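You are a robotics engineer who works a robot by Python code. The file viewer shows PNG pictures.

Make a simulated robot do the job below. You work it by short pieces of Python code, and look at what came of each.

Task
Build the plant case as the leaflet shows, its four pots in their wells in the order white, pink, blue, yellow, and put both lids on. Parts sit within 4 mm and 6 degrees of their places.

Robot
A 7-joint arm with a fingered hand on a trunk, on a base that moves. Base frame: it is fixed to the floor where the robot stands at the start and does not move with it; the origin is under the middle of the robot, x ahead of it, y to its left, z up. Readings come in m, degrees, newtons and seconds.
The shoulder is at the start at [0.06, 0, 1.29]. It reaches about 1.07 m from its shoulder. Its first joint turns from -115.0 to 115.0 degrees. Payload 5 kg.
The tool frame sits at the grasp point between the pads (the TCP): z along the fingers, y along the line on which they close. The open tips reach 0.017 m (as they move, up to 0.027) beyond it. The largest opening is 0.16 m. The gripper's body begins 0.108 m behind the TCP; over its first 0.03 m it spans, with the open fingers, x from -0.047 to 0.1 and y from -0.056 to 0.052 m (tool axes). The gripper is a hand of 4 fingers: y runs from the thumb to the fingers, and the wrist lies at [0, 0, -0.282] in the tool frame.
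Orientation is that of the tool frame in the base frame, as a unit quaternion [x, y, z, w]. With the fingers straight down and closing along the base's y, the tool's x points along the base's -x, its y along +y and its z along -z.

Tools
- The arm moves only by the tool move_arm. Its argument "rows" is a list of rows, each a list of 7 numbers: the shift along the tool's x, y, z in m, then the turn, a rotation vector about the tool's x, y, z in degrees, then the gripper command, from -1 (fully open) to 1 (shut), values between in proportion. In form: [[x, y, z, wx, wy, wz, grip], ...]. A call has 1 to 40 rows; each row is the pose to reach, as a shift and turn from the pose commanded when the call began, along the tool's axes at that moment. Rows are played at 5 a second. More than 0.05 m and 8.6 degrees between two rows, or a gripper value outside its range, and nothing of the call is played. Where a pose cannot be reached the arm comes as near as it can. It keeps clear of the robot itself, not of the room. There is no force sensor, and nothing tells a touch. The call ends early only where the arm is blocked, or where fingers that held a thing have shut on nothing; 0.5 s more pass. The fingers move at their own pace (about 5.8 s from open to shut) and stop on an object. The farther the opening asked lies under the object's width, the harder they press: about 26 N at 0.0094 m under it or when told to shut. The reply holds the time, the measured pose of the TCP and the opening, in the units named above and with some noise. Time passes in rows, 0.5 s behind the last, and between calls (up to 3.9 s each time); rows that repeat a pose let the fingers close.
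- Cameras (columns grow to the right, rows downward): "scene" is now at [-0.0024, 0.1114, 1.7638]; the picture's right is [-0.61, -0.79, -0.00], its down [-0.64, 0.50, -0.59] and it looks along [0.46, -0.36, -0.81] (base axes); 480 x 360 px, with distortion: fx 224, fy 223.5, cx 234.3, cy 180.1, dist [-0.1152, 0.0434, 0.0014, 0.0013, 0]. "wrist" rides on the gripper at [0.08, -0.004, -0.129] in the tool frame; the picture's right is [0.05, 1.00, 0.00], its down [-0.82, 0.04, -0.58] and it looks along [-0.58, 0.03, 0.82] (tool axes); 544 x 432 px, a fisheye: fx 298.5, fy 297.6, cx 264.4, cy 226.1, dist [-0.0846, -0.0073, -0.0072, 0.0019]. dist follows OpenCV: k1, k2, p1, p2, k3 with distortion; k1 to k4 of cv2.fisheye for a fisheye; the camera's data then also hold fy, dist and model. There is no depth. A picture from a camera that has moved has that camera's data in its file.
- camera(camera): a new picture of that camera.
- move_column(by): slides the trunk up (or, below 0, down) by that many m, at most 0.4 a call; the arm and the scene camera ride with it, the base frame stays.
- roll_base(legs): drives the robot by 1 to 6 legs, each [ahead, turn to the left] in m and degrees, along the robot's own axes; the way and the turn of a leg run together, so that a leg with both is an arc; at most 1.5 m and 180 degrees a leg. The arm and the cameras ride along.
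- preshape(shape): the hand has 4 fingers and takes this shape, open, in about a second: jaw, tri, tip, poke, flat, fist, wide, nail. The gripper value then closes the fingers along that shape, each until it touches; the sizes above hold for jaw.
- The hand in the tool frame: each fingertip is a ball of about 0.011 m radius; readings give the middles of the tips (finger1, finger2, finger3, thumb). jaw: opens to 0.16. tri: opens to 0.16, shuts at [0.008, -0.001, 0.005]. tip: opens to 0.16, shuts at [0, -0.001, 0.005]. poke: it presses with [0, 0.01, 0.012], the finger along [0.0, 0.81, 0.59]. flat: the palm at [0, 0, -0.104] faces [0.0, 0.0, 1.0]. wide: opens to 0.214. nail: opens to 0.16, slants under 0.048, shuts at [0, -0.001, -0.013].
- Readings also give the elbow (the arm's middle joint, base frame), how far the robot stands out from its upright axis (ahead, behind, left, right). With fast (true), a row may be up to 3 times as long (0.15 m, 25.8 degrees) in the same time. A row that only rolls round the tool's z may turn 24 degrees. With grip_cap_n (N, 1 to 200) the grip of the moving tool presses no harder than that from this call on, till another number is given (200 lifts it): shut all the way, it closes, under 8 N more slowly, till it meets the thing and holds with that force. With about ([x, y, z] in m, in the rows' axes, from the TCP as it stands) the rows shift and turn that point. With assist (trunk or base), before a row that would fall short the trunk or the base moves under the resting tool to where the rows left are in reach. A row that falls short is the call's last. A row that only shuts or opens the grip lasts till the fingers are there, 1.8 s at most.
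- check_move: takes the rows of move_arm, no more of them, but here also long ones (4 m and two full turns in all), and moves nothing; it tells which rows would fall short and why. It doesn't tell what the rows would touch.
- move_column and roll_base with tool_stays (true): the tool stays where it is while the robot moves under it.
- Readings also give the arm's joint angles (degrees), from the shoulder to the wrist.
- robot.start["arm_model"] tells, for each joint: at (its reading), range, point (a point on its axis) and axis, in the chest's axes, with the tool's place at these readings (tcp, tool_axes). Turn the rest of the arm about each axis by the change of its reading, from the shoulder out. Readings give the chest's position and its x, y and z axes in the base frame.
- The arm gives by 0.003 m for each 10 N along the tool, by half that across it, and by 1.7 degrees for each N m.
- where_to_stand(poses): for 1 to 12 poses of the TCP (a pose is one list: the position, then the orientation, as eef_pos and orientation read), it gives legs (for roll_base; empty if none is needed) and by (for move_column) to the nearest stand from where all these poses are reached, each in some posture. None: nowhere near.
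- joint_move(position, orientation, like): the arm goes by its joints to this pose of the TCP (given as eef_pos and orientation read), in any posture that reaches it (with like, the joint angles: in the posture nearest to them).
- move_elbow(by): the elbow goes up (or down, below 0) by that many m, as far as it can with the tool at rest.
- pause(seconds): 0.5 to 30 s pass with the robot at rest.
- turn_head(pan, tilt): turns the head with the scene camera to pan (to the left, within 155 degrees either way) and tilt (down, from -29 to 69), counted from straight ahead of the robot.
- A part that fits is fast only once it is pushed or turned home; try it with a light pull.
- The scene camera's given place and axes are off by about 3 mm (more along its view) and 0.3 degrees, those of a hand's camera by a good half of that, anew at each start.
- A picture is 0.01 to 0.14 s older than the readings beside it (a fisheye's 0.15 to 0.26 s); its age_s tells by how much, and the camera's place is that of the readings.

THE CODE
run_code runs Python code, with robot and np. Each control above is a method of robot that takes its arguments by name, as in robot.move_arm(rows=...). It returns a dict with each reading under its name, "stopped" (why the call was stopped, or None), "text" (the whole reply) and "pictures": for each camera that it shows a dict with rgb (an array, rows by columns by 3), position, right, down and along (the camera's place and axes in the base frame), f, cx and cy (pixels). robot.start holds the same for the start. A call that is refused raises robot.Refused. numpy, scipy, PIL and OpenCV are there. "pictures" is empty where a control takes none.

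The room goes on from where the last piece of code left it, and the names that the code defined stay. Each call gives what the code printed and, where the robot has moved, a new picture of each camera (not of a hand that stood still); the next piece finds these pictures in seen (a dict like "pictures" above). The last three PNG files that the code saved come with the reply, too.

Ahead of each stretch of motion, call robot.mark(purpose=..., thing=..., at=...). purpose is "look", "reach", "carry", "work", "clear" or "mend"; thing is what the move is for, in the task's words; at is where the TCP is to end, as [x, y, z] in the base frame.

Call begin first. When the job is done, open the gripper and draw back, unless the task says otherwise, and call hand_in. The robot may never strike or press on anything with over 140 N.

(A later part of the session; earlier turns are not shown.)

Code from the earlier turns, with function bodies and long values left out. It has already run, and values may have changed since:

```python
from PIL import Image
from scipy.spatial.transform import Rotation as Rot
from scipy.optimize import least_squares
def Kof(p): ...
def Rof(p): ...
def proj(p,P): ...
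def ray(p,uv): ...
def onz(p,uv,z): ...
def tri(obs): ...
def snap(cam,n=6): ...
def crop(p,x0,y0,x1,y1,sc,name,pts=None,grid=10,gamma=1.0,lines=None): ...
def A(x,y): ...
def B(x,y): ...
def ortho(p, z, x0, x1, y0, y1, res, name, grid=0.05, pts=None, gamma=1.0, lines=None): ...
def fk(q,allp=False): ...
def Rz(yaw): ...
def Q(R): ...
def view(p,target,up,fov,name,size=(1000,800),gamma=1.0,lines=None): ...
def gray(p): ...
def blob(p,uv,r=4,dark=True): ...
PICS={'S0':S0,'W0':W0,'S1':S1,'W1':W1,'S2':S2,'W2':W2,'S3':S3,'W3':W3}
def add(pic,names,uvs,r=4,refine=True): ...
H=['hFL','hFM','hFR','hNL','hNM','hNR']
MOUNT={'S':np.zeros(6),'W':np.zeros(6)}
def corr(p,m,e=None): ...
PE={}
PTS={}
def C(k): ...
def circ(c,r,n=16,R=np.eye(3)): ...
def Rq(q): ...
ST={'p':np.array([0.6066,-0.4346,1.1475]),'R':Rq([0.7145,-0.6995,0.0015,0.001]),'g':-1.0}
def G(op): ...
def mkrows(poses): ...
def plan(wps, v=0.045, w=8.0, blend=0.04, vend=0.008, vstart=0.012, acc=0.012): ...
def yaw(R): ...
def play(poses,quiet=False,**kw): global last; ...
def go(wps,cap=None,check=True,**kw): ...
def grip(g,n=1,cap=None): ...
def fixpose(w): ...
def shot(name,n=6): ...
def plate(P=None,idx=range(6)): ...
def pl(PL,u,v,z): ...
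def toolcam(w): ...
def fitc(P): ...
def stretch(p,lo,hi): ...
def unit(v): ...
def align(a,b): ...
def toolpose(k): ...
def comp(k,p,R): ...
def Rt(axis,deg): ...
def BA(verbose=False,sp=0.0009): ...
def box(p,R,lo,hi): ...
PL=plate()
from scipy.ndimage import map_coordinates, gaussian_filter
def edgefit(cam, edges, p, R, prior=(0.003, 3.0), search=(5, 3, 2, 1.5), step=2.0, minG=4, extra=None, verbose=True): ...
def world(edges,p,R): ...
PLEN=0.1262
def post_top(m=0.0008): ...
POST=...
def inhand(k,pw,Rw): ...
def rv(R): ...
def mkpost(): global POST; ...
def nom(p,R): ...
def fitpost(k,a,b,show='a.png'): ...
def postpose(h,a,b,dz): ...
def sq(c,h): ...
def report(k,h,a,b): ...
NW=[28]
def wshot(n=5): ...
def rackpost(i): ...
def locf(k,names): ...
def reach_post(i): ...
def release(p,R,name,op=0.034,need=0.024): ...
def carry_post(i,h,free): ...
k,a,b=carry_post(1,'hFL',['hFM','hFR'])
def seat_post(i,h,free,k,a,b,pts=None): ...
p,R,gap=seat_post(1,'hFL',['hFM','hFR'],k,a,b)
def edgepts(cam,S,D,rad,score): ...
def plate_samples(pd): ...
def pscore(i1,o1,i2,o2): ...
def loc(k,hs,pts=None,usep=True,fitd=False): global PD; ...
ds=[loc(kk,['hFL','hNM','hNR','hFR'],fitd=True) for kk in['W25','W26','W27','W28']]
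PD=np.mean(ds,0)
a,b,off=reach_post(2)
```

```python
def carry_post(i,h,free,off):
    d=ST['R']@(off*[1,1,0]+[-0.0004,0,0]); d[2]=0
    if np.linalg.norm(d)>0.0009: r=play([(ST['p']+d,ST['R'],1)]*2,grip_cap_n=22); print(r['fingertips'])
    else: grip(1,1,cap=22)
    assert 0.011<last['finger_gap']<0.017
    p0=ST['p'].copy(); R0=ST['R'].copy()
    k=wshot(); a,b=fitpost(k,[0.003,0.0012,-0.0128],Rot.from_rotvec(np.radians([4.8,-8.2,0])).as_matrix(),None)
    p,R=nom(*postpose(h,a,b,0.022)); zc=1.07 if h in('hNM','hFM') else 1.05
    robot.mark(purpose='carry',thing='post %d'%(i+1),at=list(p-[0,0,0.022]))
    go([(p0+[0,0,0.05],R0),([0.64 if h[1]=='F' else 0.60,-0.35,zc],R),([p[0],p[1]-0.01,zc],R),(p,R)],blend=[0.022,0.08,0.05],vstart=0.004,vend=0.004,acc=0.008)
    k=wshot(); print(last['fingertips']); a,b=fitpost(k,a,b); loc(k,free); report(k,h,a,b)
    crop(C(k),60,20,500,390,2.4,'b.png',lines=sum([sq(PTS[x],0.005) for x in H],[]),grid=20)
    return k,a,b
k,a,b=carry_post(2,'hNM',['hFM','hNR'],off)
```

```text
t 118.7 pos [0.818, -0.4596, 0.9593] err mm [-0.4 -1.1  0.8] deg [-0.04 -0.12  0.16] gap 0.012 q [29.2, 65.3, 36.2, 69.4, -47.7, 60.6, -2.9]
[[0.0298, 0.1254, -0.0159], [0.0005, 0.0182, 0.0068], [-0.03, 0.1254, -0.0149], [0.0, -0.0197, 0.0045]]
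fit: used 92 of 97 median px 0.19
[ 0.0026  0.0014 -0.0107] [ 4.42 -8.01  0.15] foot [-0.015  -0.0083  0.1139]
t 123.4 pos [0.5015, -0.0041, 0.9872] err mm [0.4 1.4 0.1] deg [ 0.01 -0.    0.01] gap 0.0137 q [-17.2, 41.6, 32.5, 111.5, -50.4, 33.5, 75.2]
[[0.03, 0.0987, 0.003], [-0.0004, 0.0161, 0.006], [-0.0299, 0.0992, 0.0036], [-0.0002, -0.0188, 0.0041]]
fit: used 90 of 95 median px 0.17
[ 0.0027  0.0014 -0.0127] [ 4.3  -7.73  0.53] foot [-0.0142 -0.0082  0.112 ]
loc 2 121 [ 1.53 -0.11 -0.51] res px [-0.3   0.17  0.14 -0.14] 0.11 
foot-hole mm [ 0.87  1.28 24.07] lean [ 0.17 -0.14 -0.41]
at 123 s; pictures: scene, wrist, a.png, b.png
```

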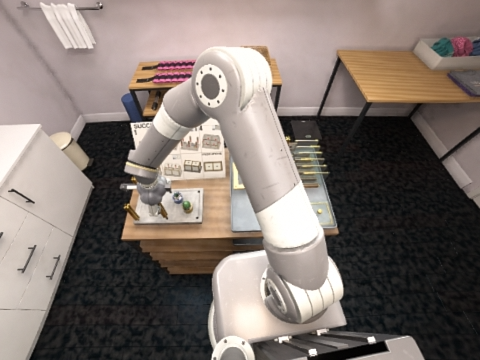

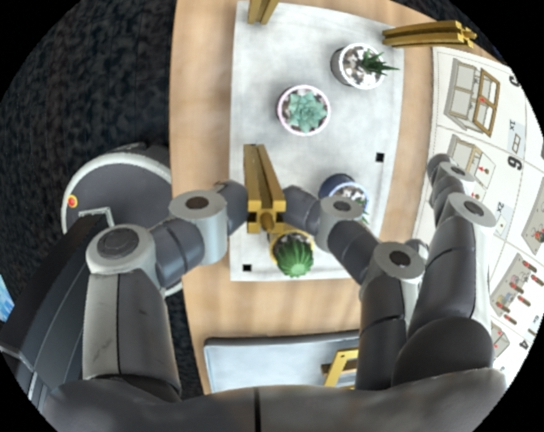

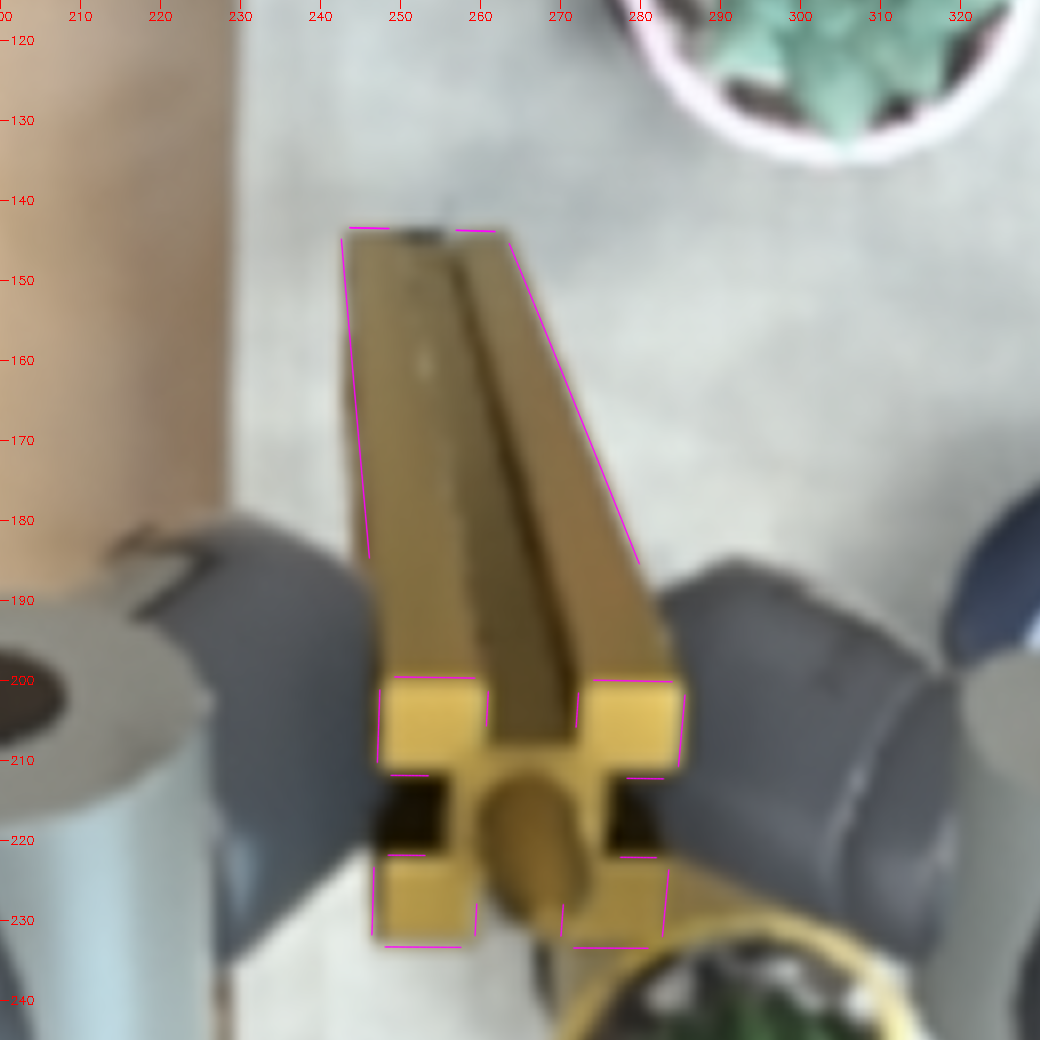

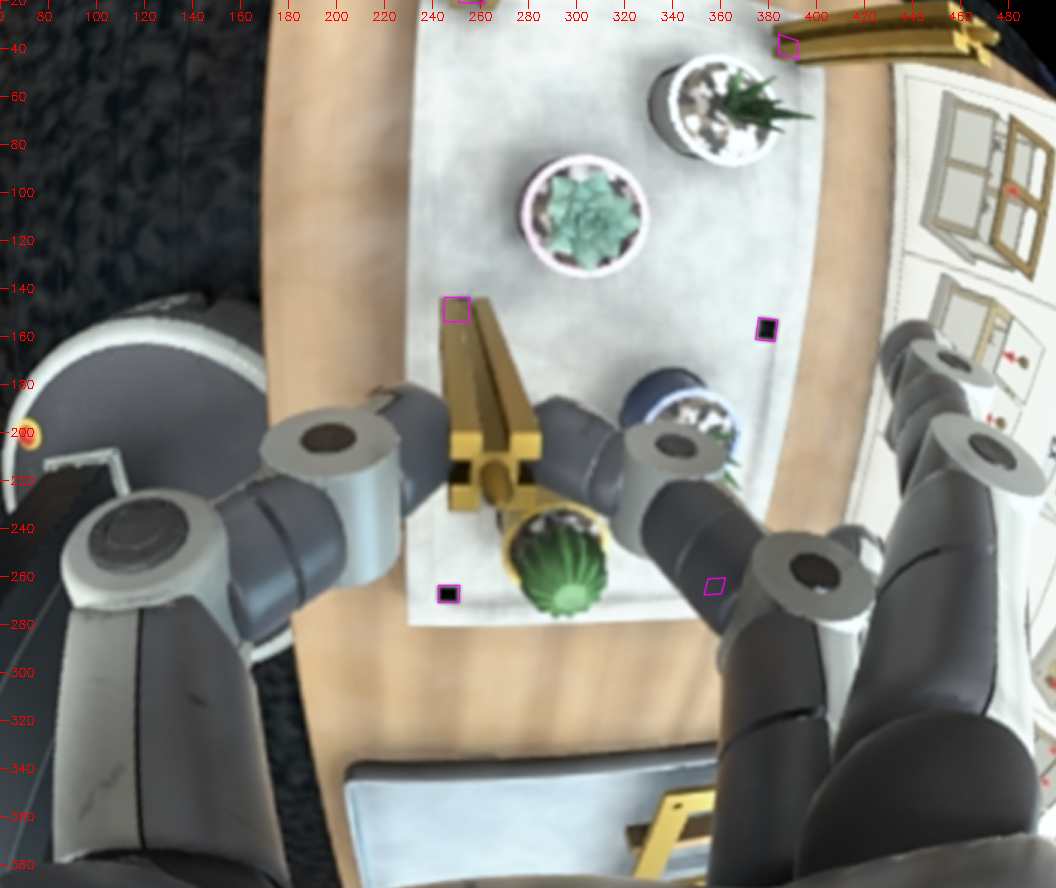

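```python
p,R,gap=seat_post(2,'hNM',['hFM','hNR'],k,a,b); print(gap)
if gap<0.0015:
    release(p,R,'post 3'); a,b,off=reach_post(3)
```

```text
t 125.1 pos [0.5009, -0.0048, 0.9619] err mm [0.4 1.6 5.9] deg [ 0.46 -0.52  0.24] gap 0.0146 q [-18.3, 44.3, 30.9, 111.4, -53.8, 30.5, 78.9]
fit: used 89 of 100 median px 0.18
[ 0.0029  0.0017 -0.0133] [ 4.95 -8.14 -0.17] foot [-0.0149 -0.0091  0.1112]
loc 2 112 [1.22 0.29 1.13] res px [-0.28 -0.03  0.07 -0.06] 0.13 
foot-hole mm [-0.59  0.22  1.22] lean [-0.06  0.2   0.89]
press give mm 7.155137752816287
t 125.9 pos [0.5016, -0.0053, 0.9636] err mm [ 1.1  1.1 -2.4] deg [0.09 0.08 0.02] gap 0.0142 q [-18.0, 44.0, 31.3, 111.3, -53.2, 31.3, 78.0]
fit: used 88 of 98 median px 0.18
[ 0.0027  0.0016 -0.0125] [ 4.88 -7.91  0.12] foot [-0.0147 -0.0091  0.1121]
loc 2 112 [0.64 0.37 0.63] res px [-0.28  0.32  0.12 -0.22] 0.08 
foot-hole mm [-0.61  0.47  1.31] lean [0.03 0.45 0.48]
pull give mm -1.874587906060876
0.0013061063116932559
t 126.7 pos [0.5012, -0.0057, 0.9644] err mm [0.7 0.7 1.4] deg [ 0.16 -0.17  0.01] gap 0.022 q [-18.2, 44.1, 31.0, 111.4, -53.4, 31.0, 78.4]
Traceback (most recent call last):
  File "code45", line 4, in <module>
    release(p,R,'post 3'); a,b,off=reach_post(3)
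    ~~~~~~~^^^^^^^^^^^^^^
  File "code40", line 4, in release
    r=play([(p,R,G(op)),(p,R,G(op))]); assert r['finger_gap']>need
                                              ^^^^^^^^^^^^^^^^^^^^
AssertionError
at 127 s; pictures: scene, wrist, c.png
```

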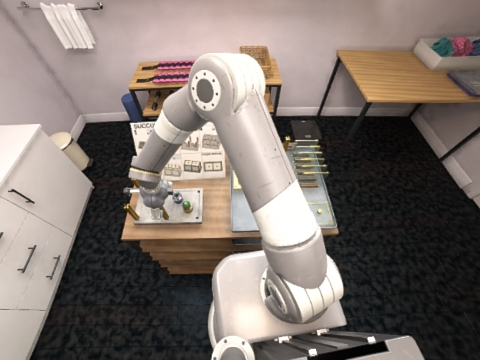

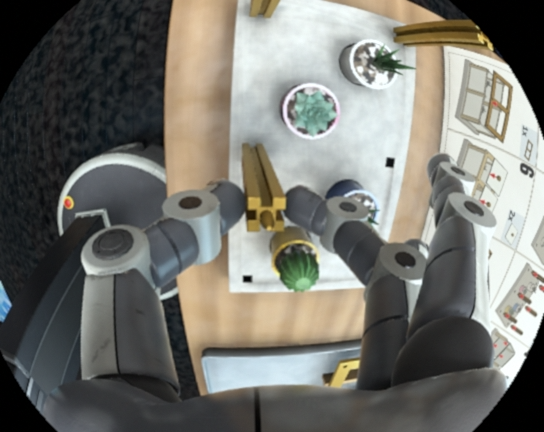

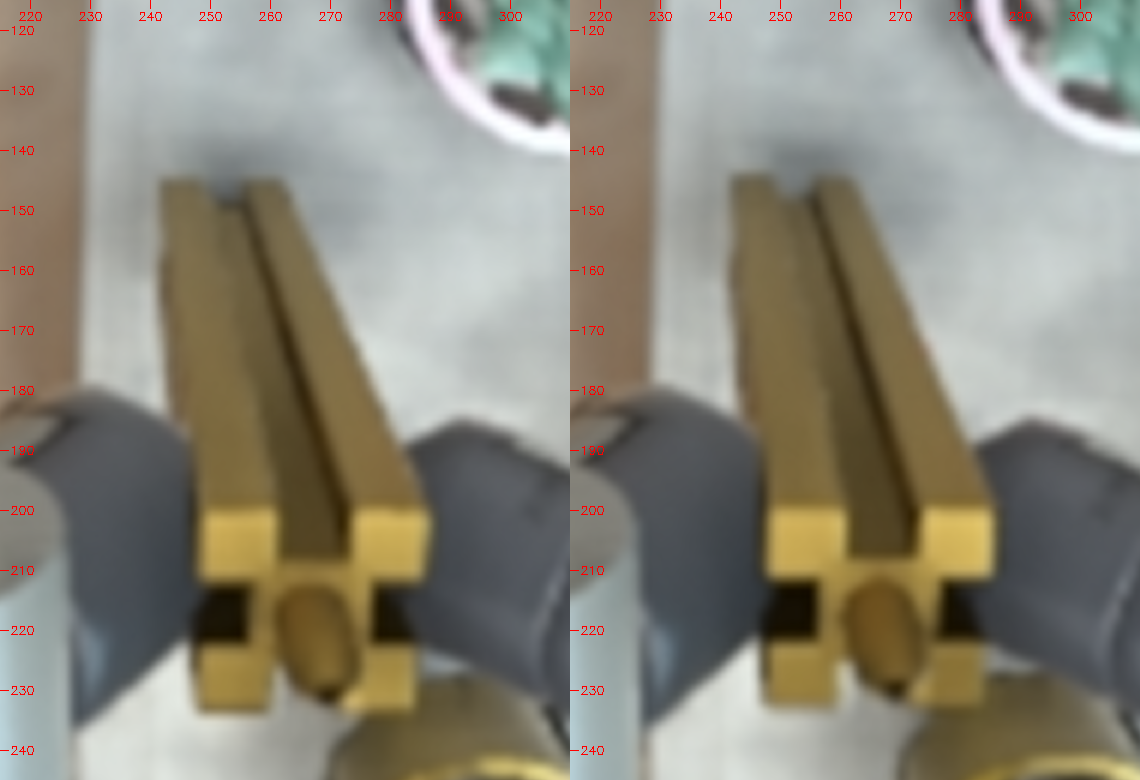

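```python
def release(p,R,name,op=0.034,need=0.020):
    robot.mark(purpose='clear',thing=name,at=list(p+[0,0,0.06]))
    r=play([(p,R,G(op))]*3); assert r['finger_gap']>need
def carry_post(i,h,free,off):
    assert np.abs(off[:2]).max()<0.0035
    d=ST['R']@(off*[1,1,0]+[-0.0004,0,0]); d[2]=0
    if np.linalg.norm(d)>0.0012: r=play([(ST['p']+d,ST['R'],1)]*4,grip_cap_n=22); print(r['fingertips'])
    else: grip(1,1,cap=22)
    assert 0.011<last['finger_gap']<0.017
    p0=ST['p'].copy(); R0=ST['R'].copy()
    k=wshot(); a,b=fitpost(k,[0.003,0.0015,-0.0128],Rot.from_rotvec(np.radians([4.8,-8.1,0])).as_matrix(),None)
    p,R=nom(*postpose(h,a,b,0.022)); zc=1.07 if h in('hNM','hFM') else 1.04
    robot.mark(purpose='carry',thing='post %d'%(i+1),at=list(p-[0,0,0.022]))
    go([(p0+[0,0,0.05],R0),([0.64 if h[1]=='F' else 0.60,-0.35,zc],R),([p[0],p[1]-0.01,zc],R),(p,R)],blend=[0.022,0.08,0.05],vstart=0.004,vend=0.004,acc=0.008)
    k=wshot(); print(last['fingertips']); a,b=fitpost(k,a,b); loc(k,free); report(k,h,a,b)
    crop(C(k),60,20,500,390,2.4,'b.png',lines=sum([sq(PTS[x],0.005) for x in H],[]),grid=20)
    return k,a,b
a,b,off=reach_post(3)
k,a,b=carry_post(3,'hFM',['hFR'],off)
```

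```text
t 131.1 pos [0.8163, -0.5091, 0.9567] err mm [ 2.7  0.7 -1.8] deg [ 0.12 -0.13  0.16] gap 0.0276 q [33.4, 66.6, 37.2, 67.3, -48.9, 62.6, -7.9]
fit: used 95 of 95 median px 0.19
post - pinch mm [-0.3 -1.5 -0.7] [ 3.63 -8.18 -0.36]
t 132.4 pos [0.8144, -0.5091, 0.9564] err mm [ 2.3  1.2 -2.1] deg [ 0.12 -0.13  0.16] gap 0.0134 q [33.5, 66.5, 37.2, 67.7, -48.8, 62.3, -7.7]
[[0.0291, 0.1147, -0.0068], [0.0003, 0.0154, 0.0062], [-0.03, 0.1135, -0.0077], [-0.0003, -0.0189, 0.0027]]
fit: used 97 of 97 median px 0.21
[ 0.0028  0.0002 -0.0125] [ 4.3  -8.24 -0.21] foot [-0.0153 -0.0092  0.1121]
t 136.9 pos [0.6384, -0.0172, 0.9835] err mm [ 1.6  0.6 -1.9] deg [ 0.09 -0.11 -0.12] gap 0.0134 q [-8.2, 52.7, 36.4, 91.7, -52.1, 46.0, 55.7]
[[0.0304, 0.0983, 0.0045], [0.0003, 0.0154, 0.0062], [-0.0299, 0.0975, 0.0039], [-0.0003, -0.0189, 0.0027]]
fit: used 96 of 96 median px 0.21
[ 0.0028  0.0002 -0.0126] [ 4.36 -8.05  0.03] foot [-0.0148 -0.0094  0.112 ]
loc 1 96 [0.11 0.43 1.81] res px [ 0.12 -0.24] 0.12 
foot-hole mm [ 0.74  0.99 22.57] lean [ 0.13 -0.07 -0.35]
at 137 s; pictures: scene, wrist, a.png, b.png
```

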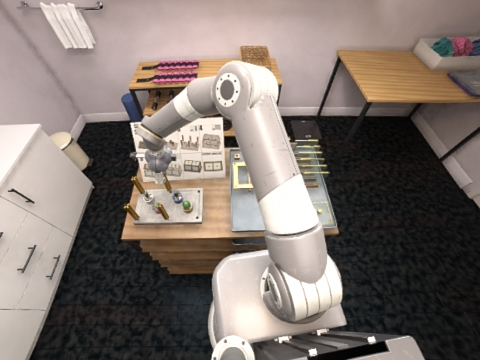

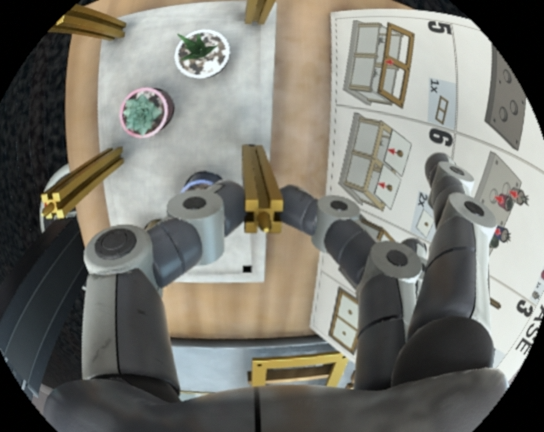

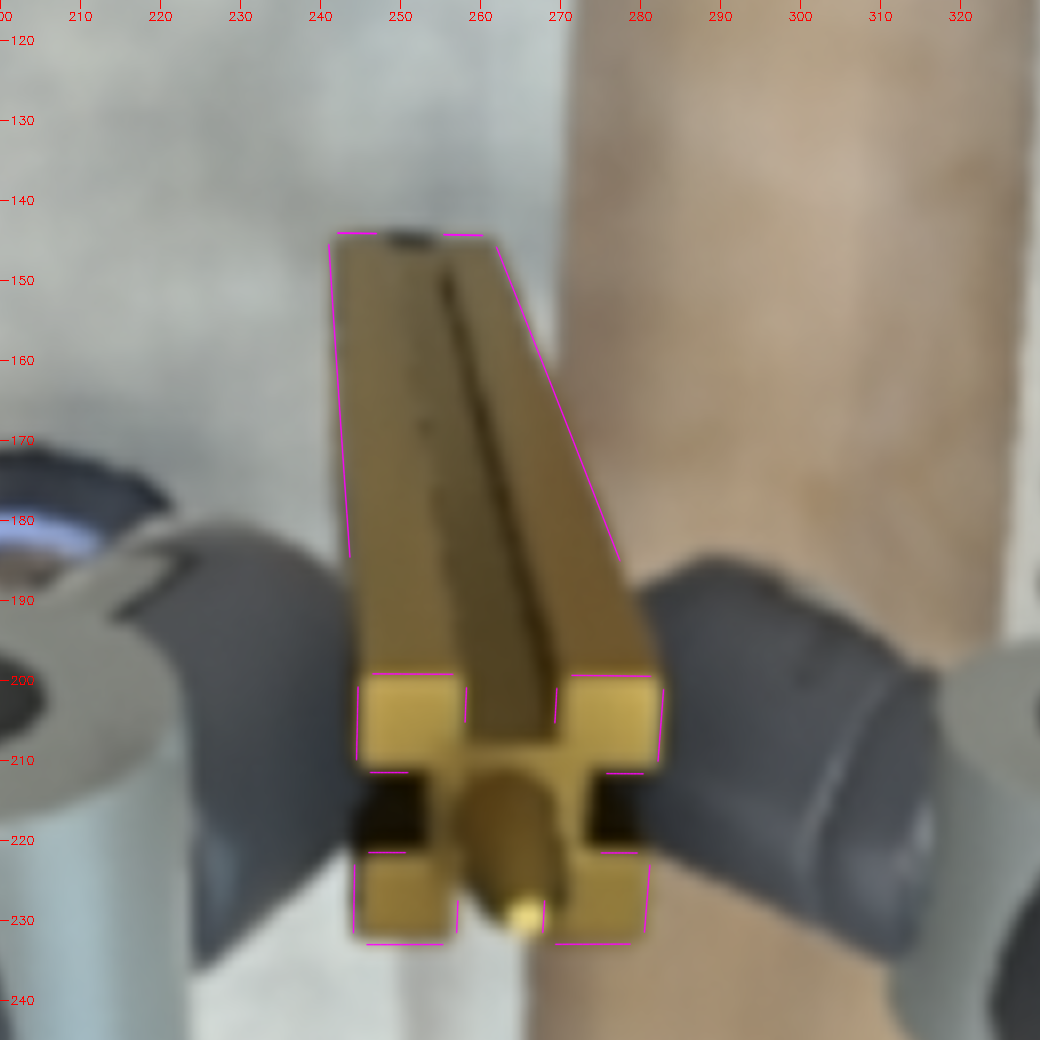

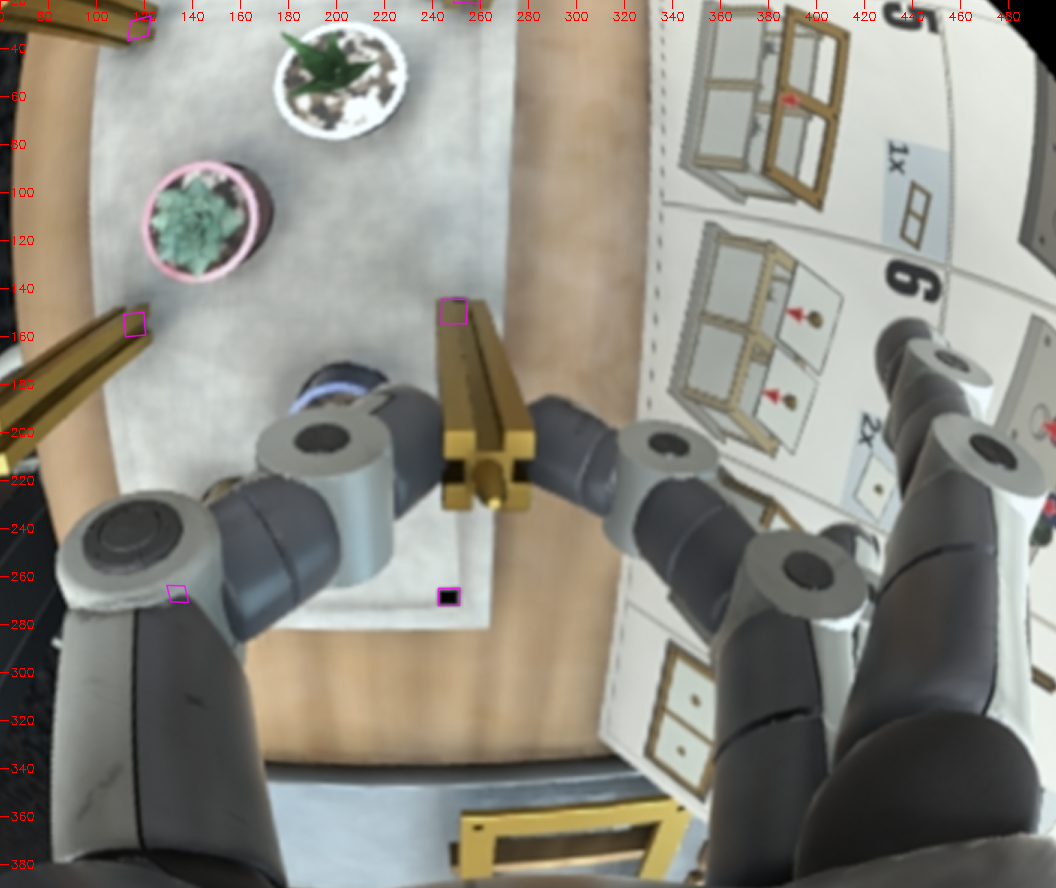

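```python
def seat_post(i,h,free,k,a,b,pts=None):
    p,R=comp(k,*postpose(h,a,b,0.0))
    robot.mark(purpose='work',thing='post %d'%(i+1),at=list(p))
    go([(p+[0,0,0.019],R),(p+[0,0,-0.007],R)],blend=0.002,v=0.005,vstart=0.002,vend=0.002)
    k=wshot(); a2,b2=fitpost(k,a+b@[0,0,-0.002],b,None); loc(k,free); report(k,h,a2,b2); d1=(toolpose(k)[0]-ST['p'])[2]; print('press give mm',d1*1000); i1=crop(PICS[k],215,115,310,245,6,None)
    assert d1<0.0085
    go([(p+[0,0,0.003],R)],v=0.005,vstart=0.004,vend=0.002)
    k=wshot(); a2,b2=fitpost(k,a,b,None); loc(k,free); report(k,h,a2,b2); d2=(toolpose(k)[0]-ST['p'])[2]; print('pull give mm',d2*1000)
    Image.fromarray(np.hstack([i1,crop(PICS[k],215,115,310,245,6,None)])).save('c.png')
    pt,Rt_=toolpose(k); return p,R,(pt+Rt_@(a2+b2@[0,0,PLEN]))[2]-PL['z']
p,R,gap=seat_post(3,'hFM',['hFR'],k,a,b); print(gap)
if gap<0.0016:
    release(p,R,'post 4'); a,b,off=reach_post(4); k,a,b=carry_post(4,'hNR',['hFR'],off)
```

```text
t 138.4 pos [0.6363, -0.0176, 0.9629] err mm [0. 1. 7.] deg [ 0.27 -0.31  0.17] gap 0.0137 q [-9.0, 54.7, 34.9, 91.7, -52.6, 43.2, 56.8]
fit: used 95 of 99 median px 0.19
[ 0.0029  0.0006 -0.0135] [ 4.87 -7.96  0.25] foot [-0.0145 -0.0101  0.111 ]
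loc 1 92 [ 1.27 -0.1   0.41] res px [ 0.06 -0.12] 0.11 
foot-hole mm [-0.58  0.55  1.54] lean [0.41 0.23 0.  ]
press give mm 7.499959801892109
t 139.3 pos [0.6372, -0.0174, 0.9629] err mm [ 0.9  1.2 -3. ] deg [ 0.21 -0.05  0.03] gap 0.0133 q [-9.0, 54.4, 35.0, 91.7, -52.4, 43.7, 56.5]
fit: used 94 of 97 median px 0.2
[ 0.0028  0.0006 -0.0127] [ 4.84 -8.06 -0.58] foot [-0.0149 -0.0099  0.1118]
loc 1 91 [0.49 0.27 0.7 ] res px [ 0.16 -0.19] 0.11 
foot-hole mm [-0.58  0.54  1.  ] lean [0.09 0.38 0.77]
pull give mm -2.226255635507157
0.0010003399254323586
t 140.4 pos [0.6376, -0.0182, 0.9621] err mm [ 1.3  0.4 -0.8] deg [ 0.21 -0.05  0.03] gap 0.0339 q [-9.1, 54.5, 34.9, 91.6, -52.4, 43.6, 56.6]
t 144.7 pos [0.8098, -0.5579, 0.9585] err mm [ 0.7  1.7 -0. ] deg [ 0.2  -0.22  0.24] gap 0.0273 q [37.4, 67.7, 38.2, 65.3, -50.1, 64.8, -13.0]
fit: used 95 of 95 median px 0.2
post - pinch mm [ 0.6 -0.1 -2.1] [ 3.82 -8.43  0.01]
t 146.0 pos [0.8101, -0.559, 0.9568] err mm [ 1.   0.6 -1.7] deg [ 0.2  -0.22  0.24] gap 0.0124 q [37.5, 67.7, 38.2, 65.5, -50.1, 64.5, -12.8]
tips [[0.0306, 0.1139, -0.0062], [0.0001, 0.0165, 0.0066], [-0.0305, 0.1128, -0.0061], [0.0002, -0.0182, 0.0035]]
fit: used 92 of 97 median px 0.11
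[ 0.0027  0.0017 -0.0126] [ 4.57 -8.22 -0.81] foot [-0.0153 -0.0082  0.1119]
t 150.2 pos [0.4907, -0.1404, 0.9849] err mm [ 1.9 -0.5 -0.3] deg [ 0.06  0.08 -0.08] gap 0.0125 q [-1.7, 33.3, 32.8, 128.8, -50.6, 21.9, 72.8]
[[0.0302, 0.0945, 0.005], [0.0001, 0.0165, 0.0066], [-0.0298, 0.0952, 0.0044], [0.0002, -0.0182, 0.0035]]
fit: used 85 of 97 median px 0.13
[ 0.0027  0.0018 -0.0128] [ 5.61 -7.17 -0.21] foot [-0.013  -0.0104  0.1118]
loc 1 81 [-0.13 -0.71  1.03] res px [-0.07 -0.25] 0.11 
foot-hole mm [-1.35  0.93 23.53] lean [ 1.12  1.01 -0.56]
at 150 s; pictures: scene, wrist, c.png, a.png, b.png
```

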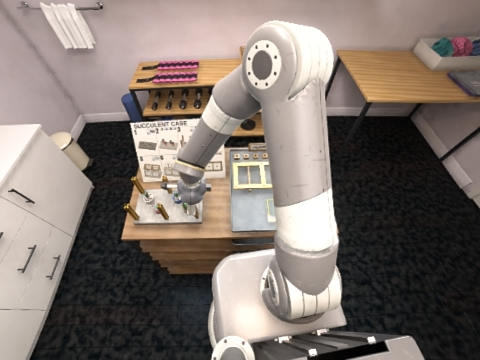

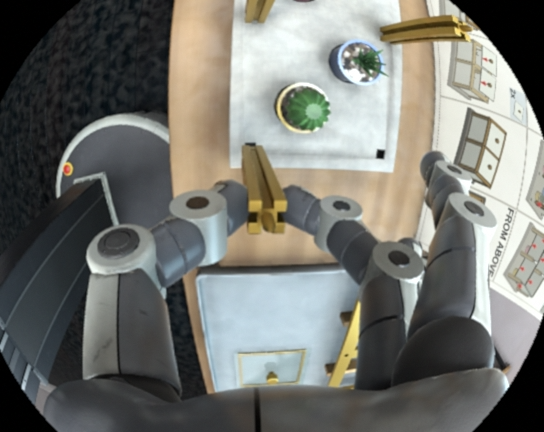

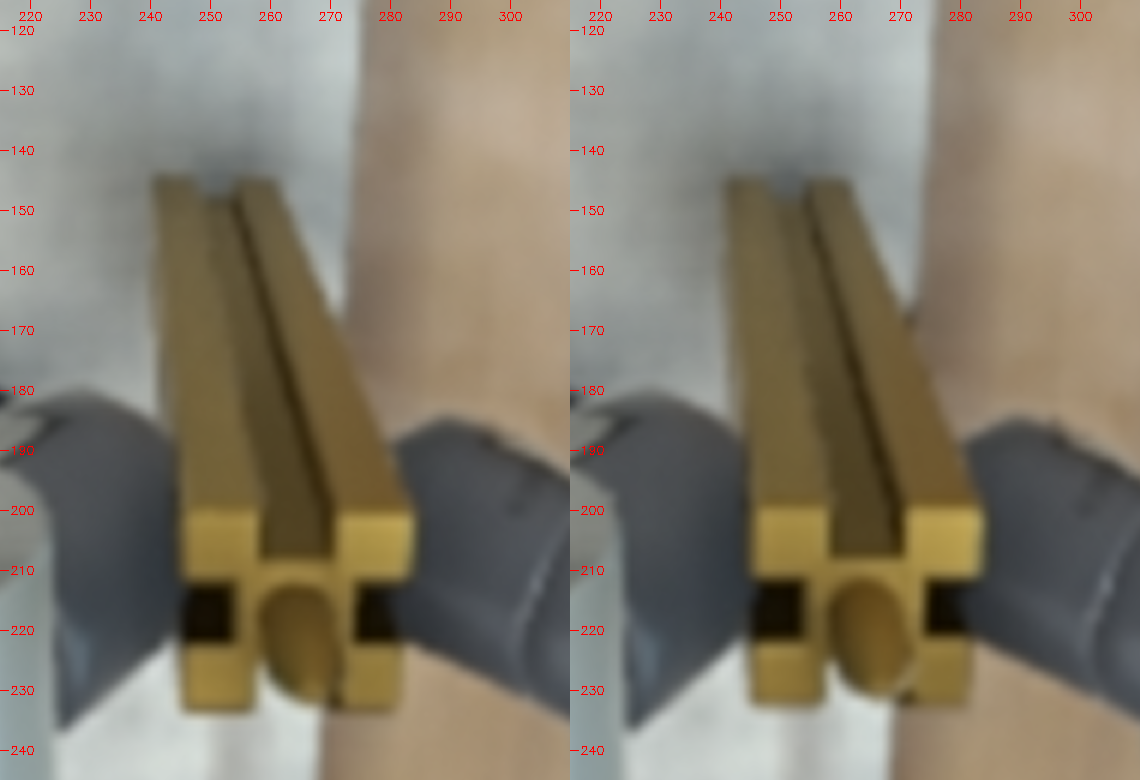

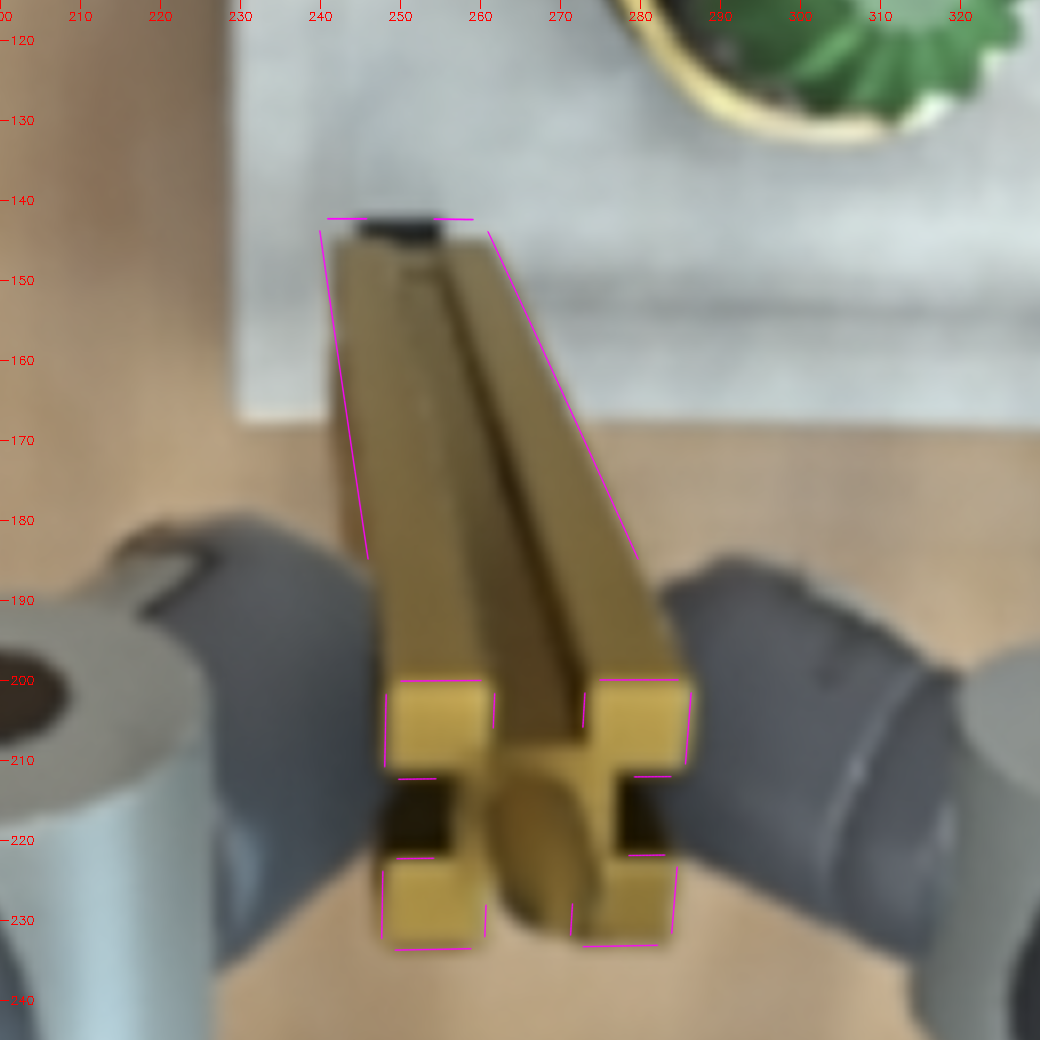

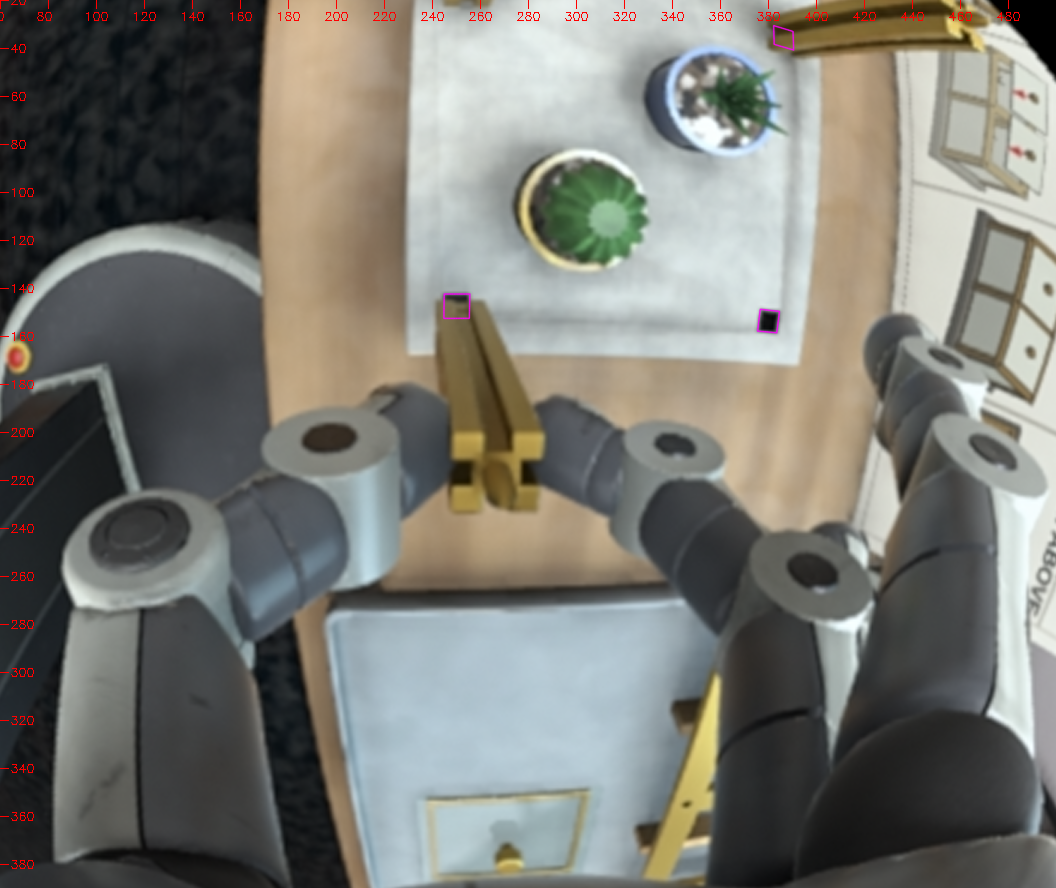

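```python
def fitpost(k,a,b,show='a.png',search=(2,1.5,1.2)):
    tc=toolcam(PICS[k]); tp=np.array(PICS[k]['tips']); mid=(tp[1]+tp[3])/2; mid[0]=0.0003
    ex=lambda p,R:[(R.T@(mid-p))[0]/0.00015]
    f0=np.array(a)+b@[0,0,PLEN]
    a1,_=edgefit(tc,post_top(),a,b,prior=([0.003,0.003,0.001],0.3),search=(5,3),extra=ex,verbose=False); b=align(b[:,2],f0-a1)@b
    a,b=edgefit(tc,POST,a1,b,prior=([0.003,0.003,0.001],3),search=search,extra=ex); print(a,rv(b),'foot',a+b@[0,0,PLEN])
    if show: crop(tc,200,115,330,245,6,show,lines=world(POST,a,b))
    return a,b
def postpose(h,a,b,dz):
    Ro=Rz(90+PL['th']); R=Ro@b.T; return PTS[h]*[1,1,0]+[-0.0004,0.0001,PL['z']+dz]-R@(a+b@[0,0,PLEN]),R
a,b=fitpost(k,[0.0027,0.0017,-0.0126],Rot.from_rotvec(np.radians([4.57,-8.22,-0.4])).as_matrix()); report(k,'hNR',a,b)
assert abs((a+b@[0,0,PLEN])[0]+0.0152)<0.0006
p,R,gap=seat_post(4,'hNR',['hFR'],k,a,b); print(gap)
if gap<0.0016:
    release(p,R,'post 5'); a,b,off=reach_post(5); KP6='W%d'%NW[0]; k,a,b=carry_post(5,'hFR',[],off)
```

```text
fit: used 88 of 97 median px 0.14
[ 0.003   0.0018 -0.0132] [ 5.18 -8.25 -0.43] foot [-0.0152 -0.0094  0.1111]
foot-hole mm [-0.62 -1.36 23.93] lean [-0.01  0.68 -0.42]
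t 151.9 pos [0.4879, -0.1386, 0.9621] err mm [ 0.2 -0.1  7.9] deg [ 0.28 -0.27  0.18] gap 0.0143 q [-8.6, 35.2, 25.6, 128.9, -54.1, 16.2, 79.5]
fit: used 91 of 99 median px 0.13
[ 0.0032  0.0025 -0.0147] [ 5.64 -8.84  0.01] foot [-0.0161 -0.0099  0.1094]
loc 1 79 [ 1.21 -0.45 -0.28] res px [-0.1  -0.21] 0.07 
foot-hole mm [-0.7   0.06  1.33] lean [-0.3   0.17 -0.17]
press give mm 7.589607622261907
t 152.9 pos [0.4891, -0.1379, 0.9629] err mm [ 1.4  0.6 -1.3] deg [-0.01  0.07  0.1 ] gap 0.0134 q [-7.7, 34.9, 26.6, 128.9, -53.5, 17.2, 78.3]
fit: used 88 of 97 median px 0.11
[ 0.003   0.0023 -0.0135] [ 5.45 -8.43  0.4 ] foot [-0.0154 -0.0097  0.1108]
loc 1 80 [ 0.37 -1.18  0.39] res px [-0.12 -0.1 ] 0.09 
foot-hole mm [-0.66  0.26  1.56] lean [-0.21  0.28 -0.67]
pull give mm -0.9457945544122381
0.0015576833171297988
t 154.0 pos [0.4891, -0.1386, 0.9613] err mm [ 1.4 -0.1  0.1] deg [ 0.13 -0.1   0.18] gap 0.0334 q [-8.4, 35.2, 25.9, 128.9, -53.7, 16.6, 78.9]
t 158.0 pos [0.8063, -0.6086, 0.9567] err mm [ 1.7  0.8 -1.8] deg [0.14 0.03 0.09] gap 0.0294 q [39.7, 69.3, 37.1, 60.8, -49.3, 67.8, -19.6]
fit: used 95 of 95 median px 0.17
post - pinch mm [ 1.2 -0.9 -0.6] [ 3.86 -8.19 -0.03]
t 159.5 pos [0.8062, -0.6085, 0.9566] err mm [ 1.6  0.9 -1.9] deg [0.14 0.03 0.09] gap 0.0143 q [39.7, 69.2, 37.1, 60.9, -49.3, 67.7, -19.5]
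tips [[0.0302, 0.1107, -0.0045], [-0.0002, 0.0171, 0.0054], [-0.0303, 0.1109, -0.0026], [0.0003, -0.0164, 0.0031]]
fit: used 97 of 97 median px 0.12
[ 0.0029  0.0023 -0.0122] [ 5.16 -8.43 -0.02] foot [-0.0156 -0.009   0.1121]
t 163.6 pos [0.6244, -0.1502, 0.9839] err mm [ 2.   1.8 -1.6] deg [0.11 0.1  0.03] gap 0.0143 q [7.1, 44.9, 37.1, 108.8, -50.9, 35.5, 52.4]
[[0.0304, 0.0953, 0.0037], [-0.0002, 0.0171, 0.0054], [-0.0296, 0.0964, 0.0042], [0.0003, -0.0164, 0.0031]]
fit: used 94 of 97 median px 0.12
[ 0.0028  0.0024 -0.012 ] [ 5.56 -8.36  1.03] foot [-0.0154 -0.0099  0.1122]
loc 0 69 [-1.7  -1.22  0.95] res px [] 0.08 
foot-hole mm [-2.37  0.49 21.67] lean [ 0.06  0.57 -1.02]
at 164 s; pictures: scene, wrist, c.png, a.png, b.png
```

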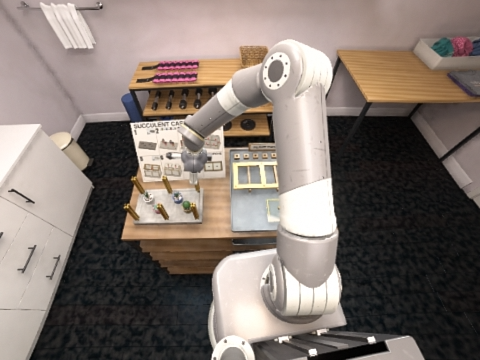

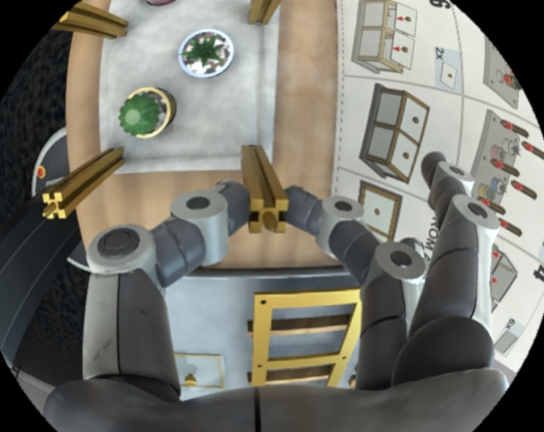

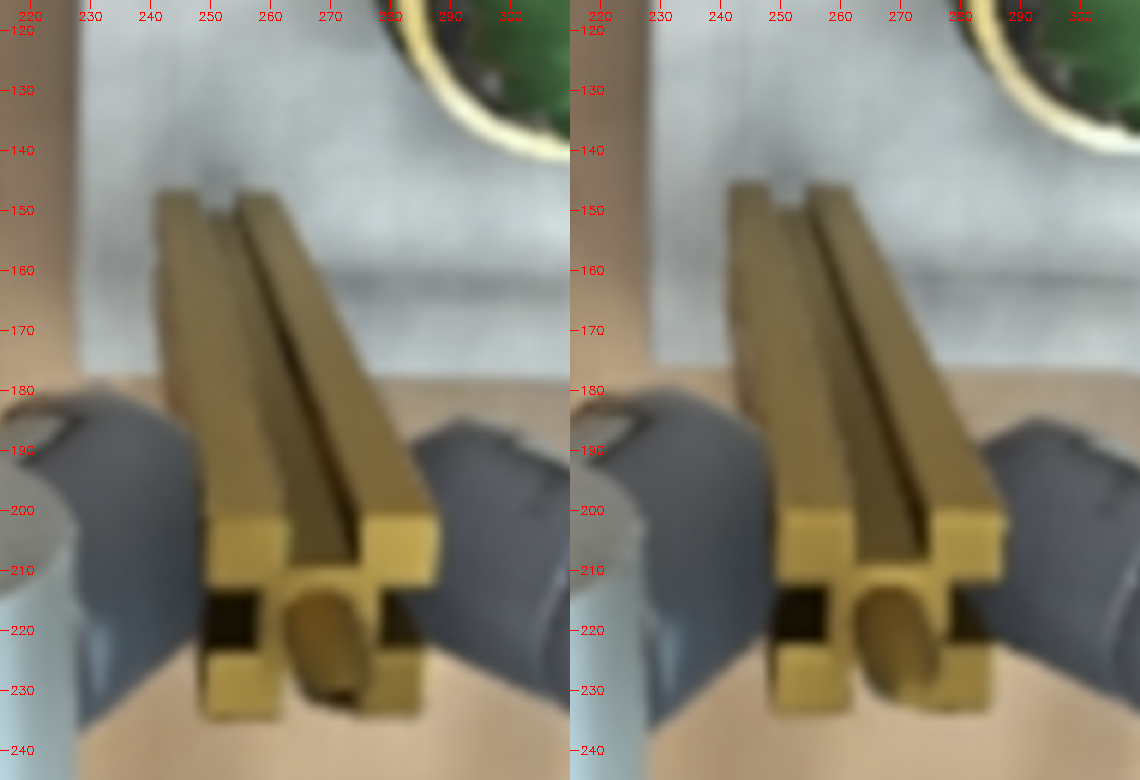

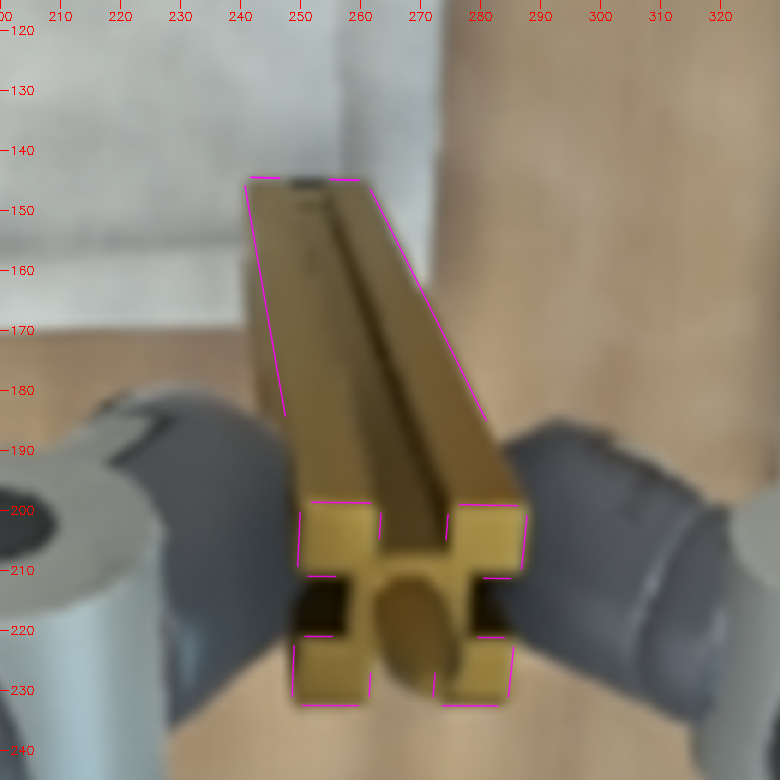

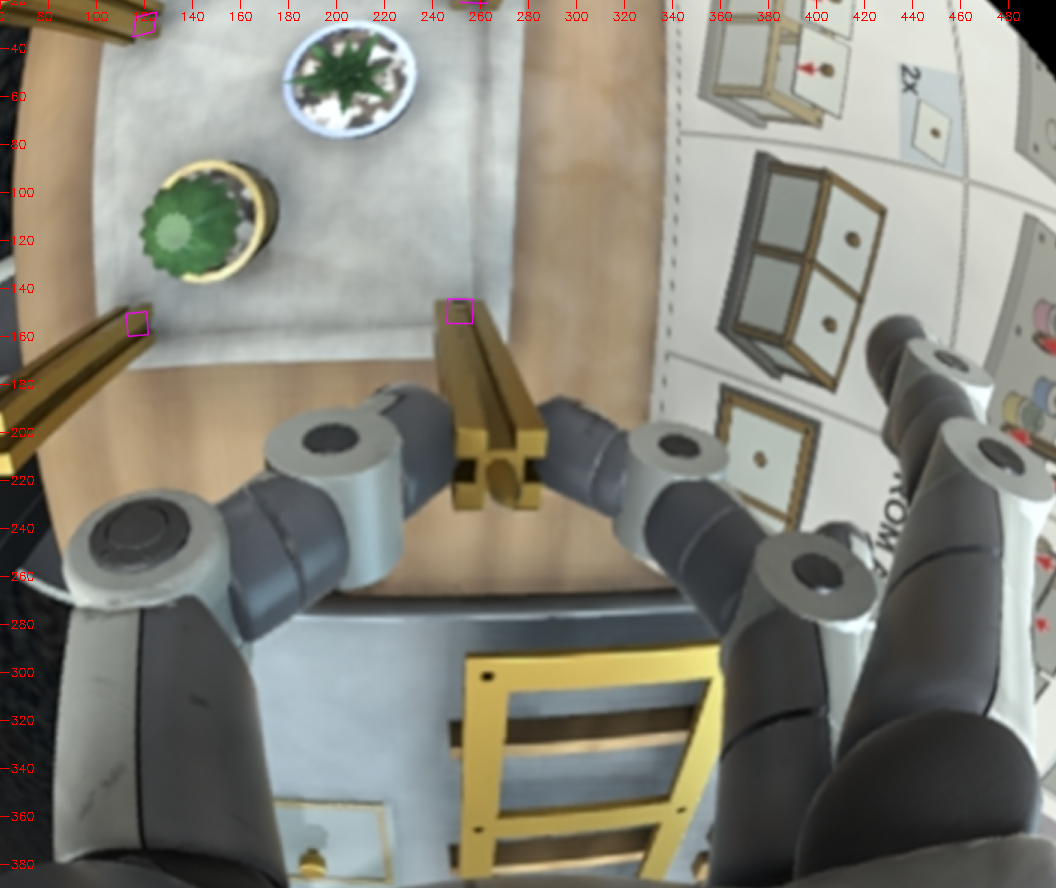

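```python
_pp=postpose
def postpose(h,a,b,dz): 
    p,R=_pp(h,a,b,dz); return p+[-0.0002,0.0002,0.0011],R
p,R,gap=seat_post(5,'hFR',[],k,a,b); print(gap)
assert gap<0.002
release(p,R,'post 6')
KPOST=wshot(); loc(KPOST,[])
# panes from the earlier close views
c13,c14=C('W13'),C('W14')
crop(c13,210,0,440,145,6,'a.png',grid=20); crop(c14,120,10,350,210,6,'b.png',grid=20); crop(PICS[KP6],90,190,330,390,5.5,'c.png',grid=20)
```

```text
t 165.0 pos [0.6236, -0.1502, 0.9624] err mm [0.6 1.9 4.5] deg [ 0.08 -0.05  0.1 ] gap 0.015 q [5.2, 46.9, 34.5, 108.7, -52.5, 32.2, 54.3]
fit: used 94 of 97 median px 0.11
[ 0.0026  0.0027 -0.0122] [ 6.05 -8.31  0.5 ] foot [-0.0155 -0.0106  0.112 ]
loc 0 68 [ 0.1  -1.8   0.97] res px [] 0.07 
foot-hole mm [-0.59 -0.15  0.41] lean [0.14 0.28 0.54]
press give mm 5.483341572043998
t 166.7 pos [0.6233, -0.1507, 0.9675] err mm [ 0.3  1.4 -0.4] deg [0.01 0.03 0.1 ] gap 0.0144 q [5.6, 46.4, 34.9, 108.7, -52.0, 33.0, 53.5]
fit: used 95 of 97 median px 0.14
[ 0.0027  0.0024 -0.0119] [ 6.1  -8.26  0.63] foot [-0.0153 -0.011   0.1123]
loc 0 68 [ 1.09 -1.02  0.83] res px [] 0.09 
foot-hole mm [-0.38  0.13  5.04] lean [0.05 0.44 0.43]
pull give mm 0.436118560360077
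0.005042168927855251
Traceback (most recent call last):
  File "code49", line 6, in <module>
    assert gap<0.002
           ^^^^^^^^^
AssertionError
at 167 s; pictures: scene, wrist, c.png
```

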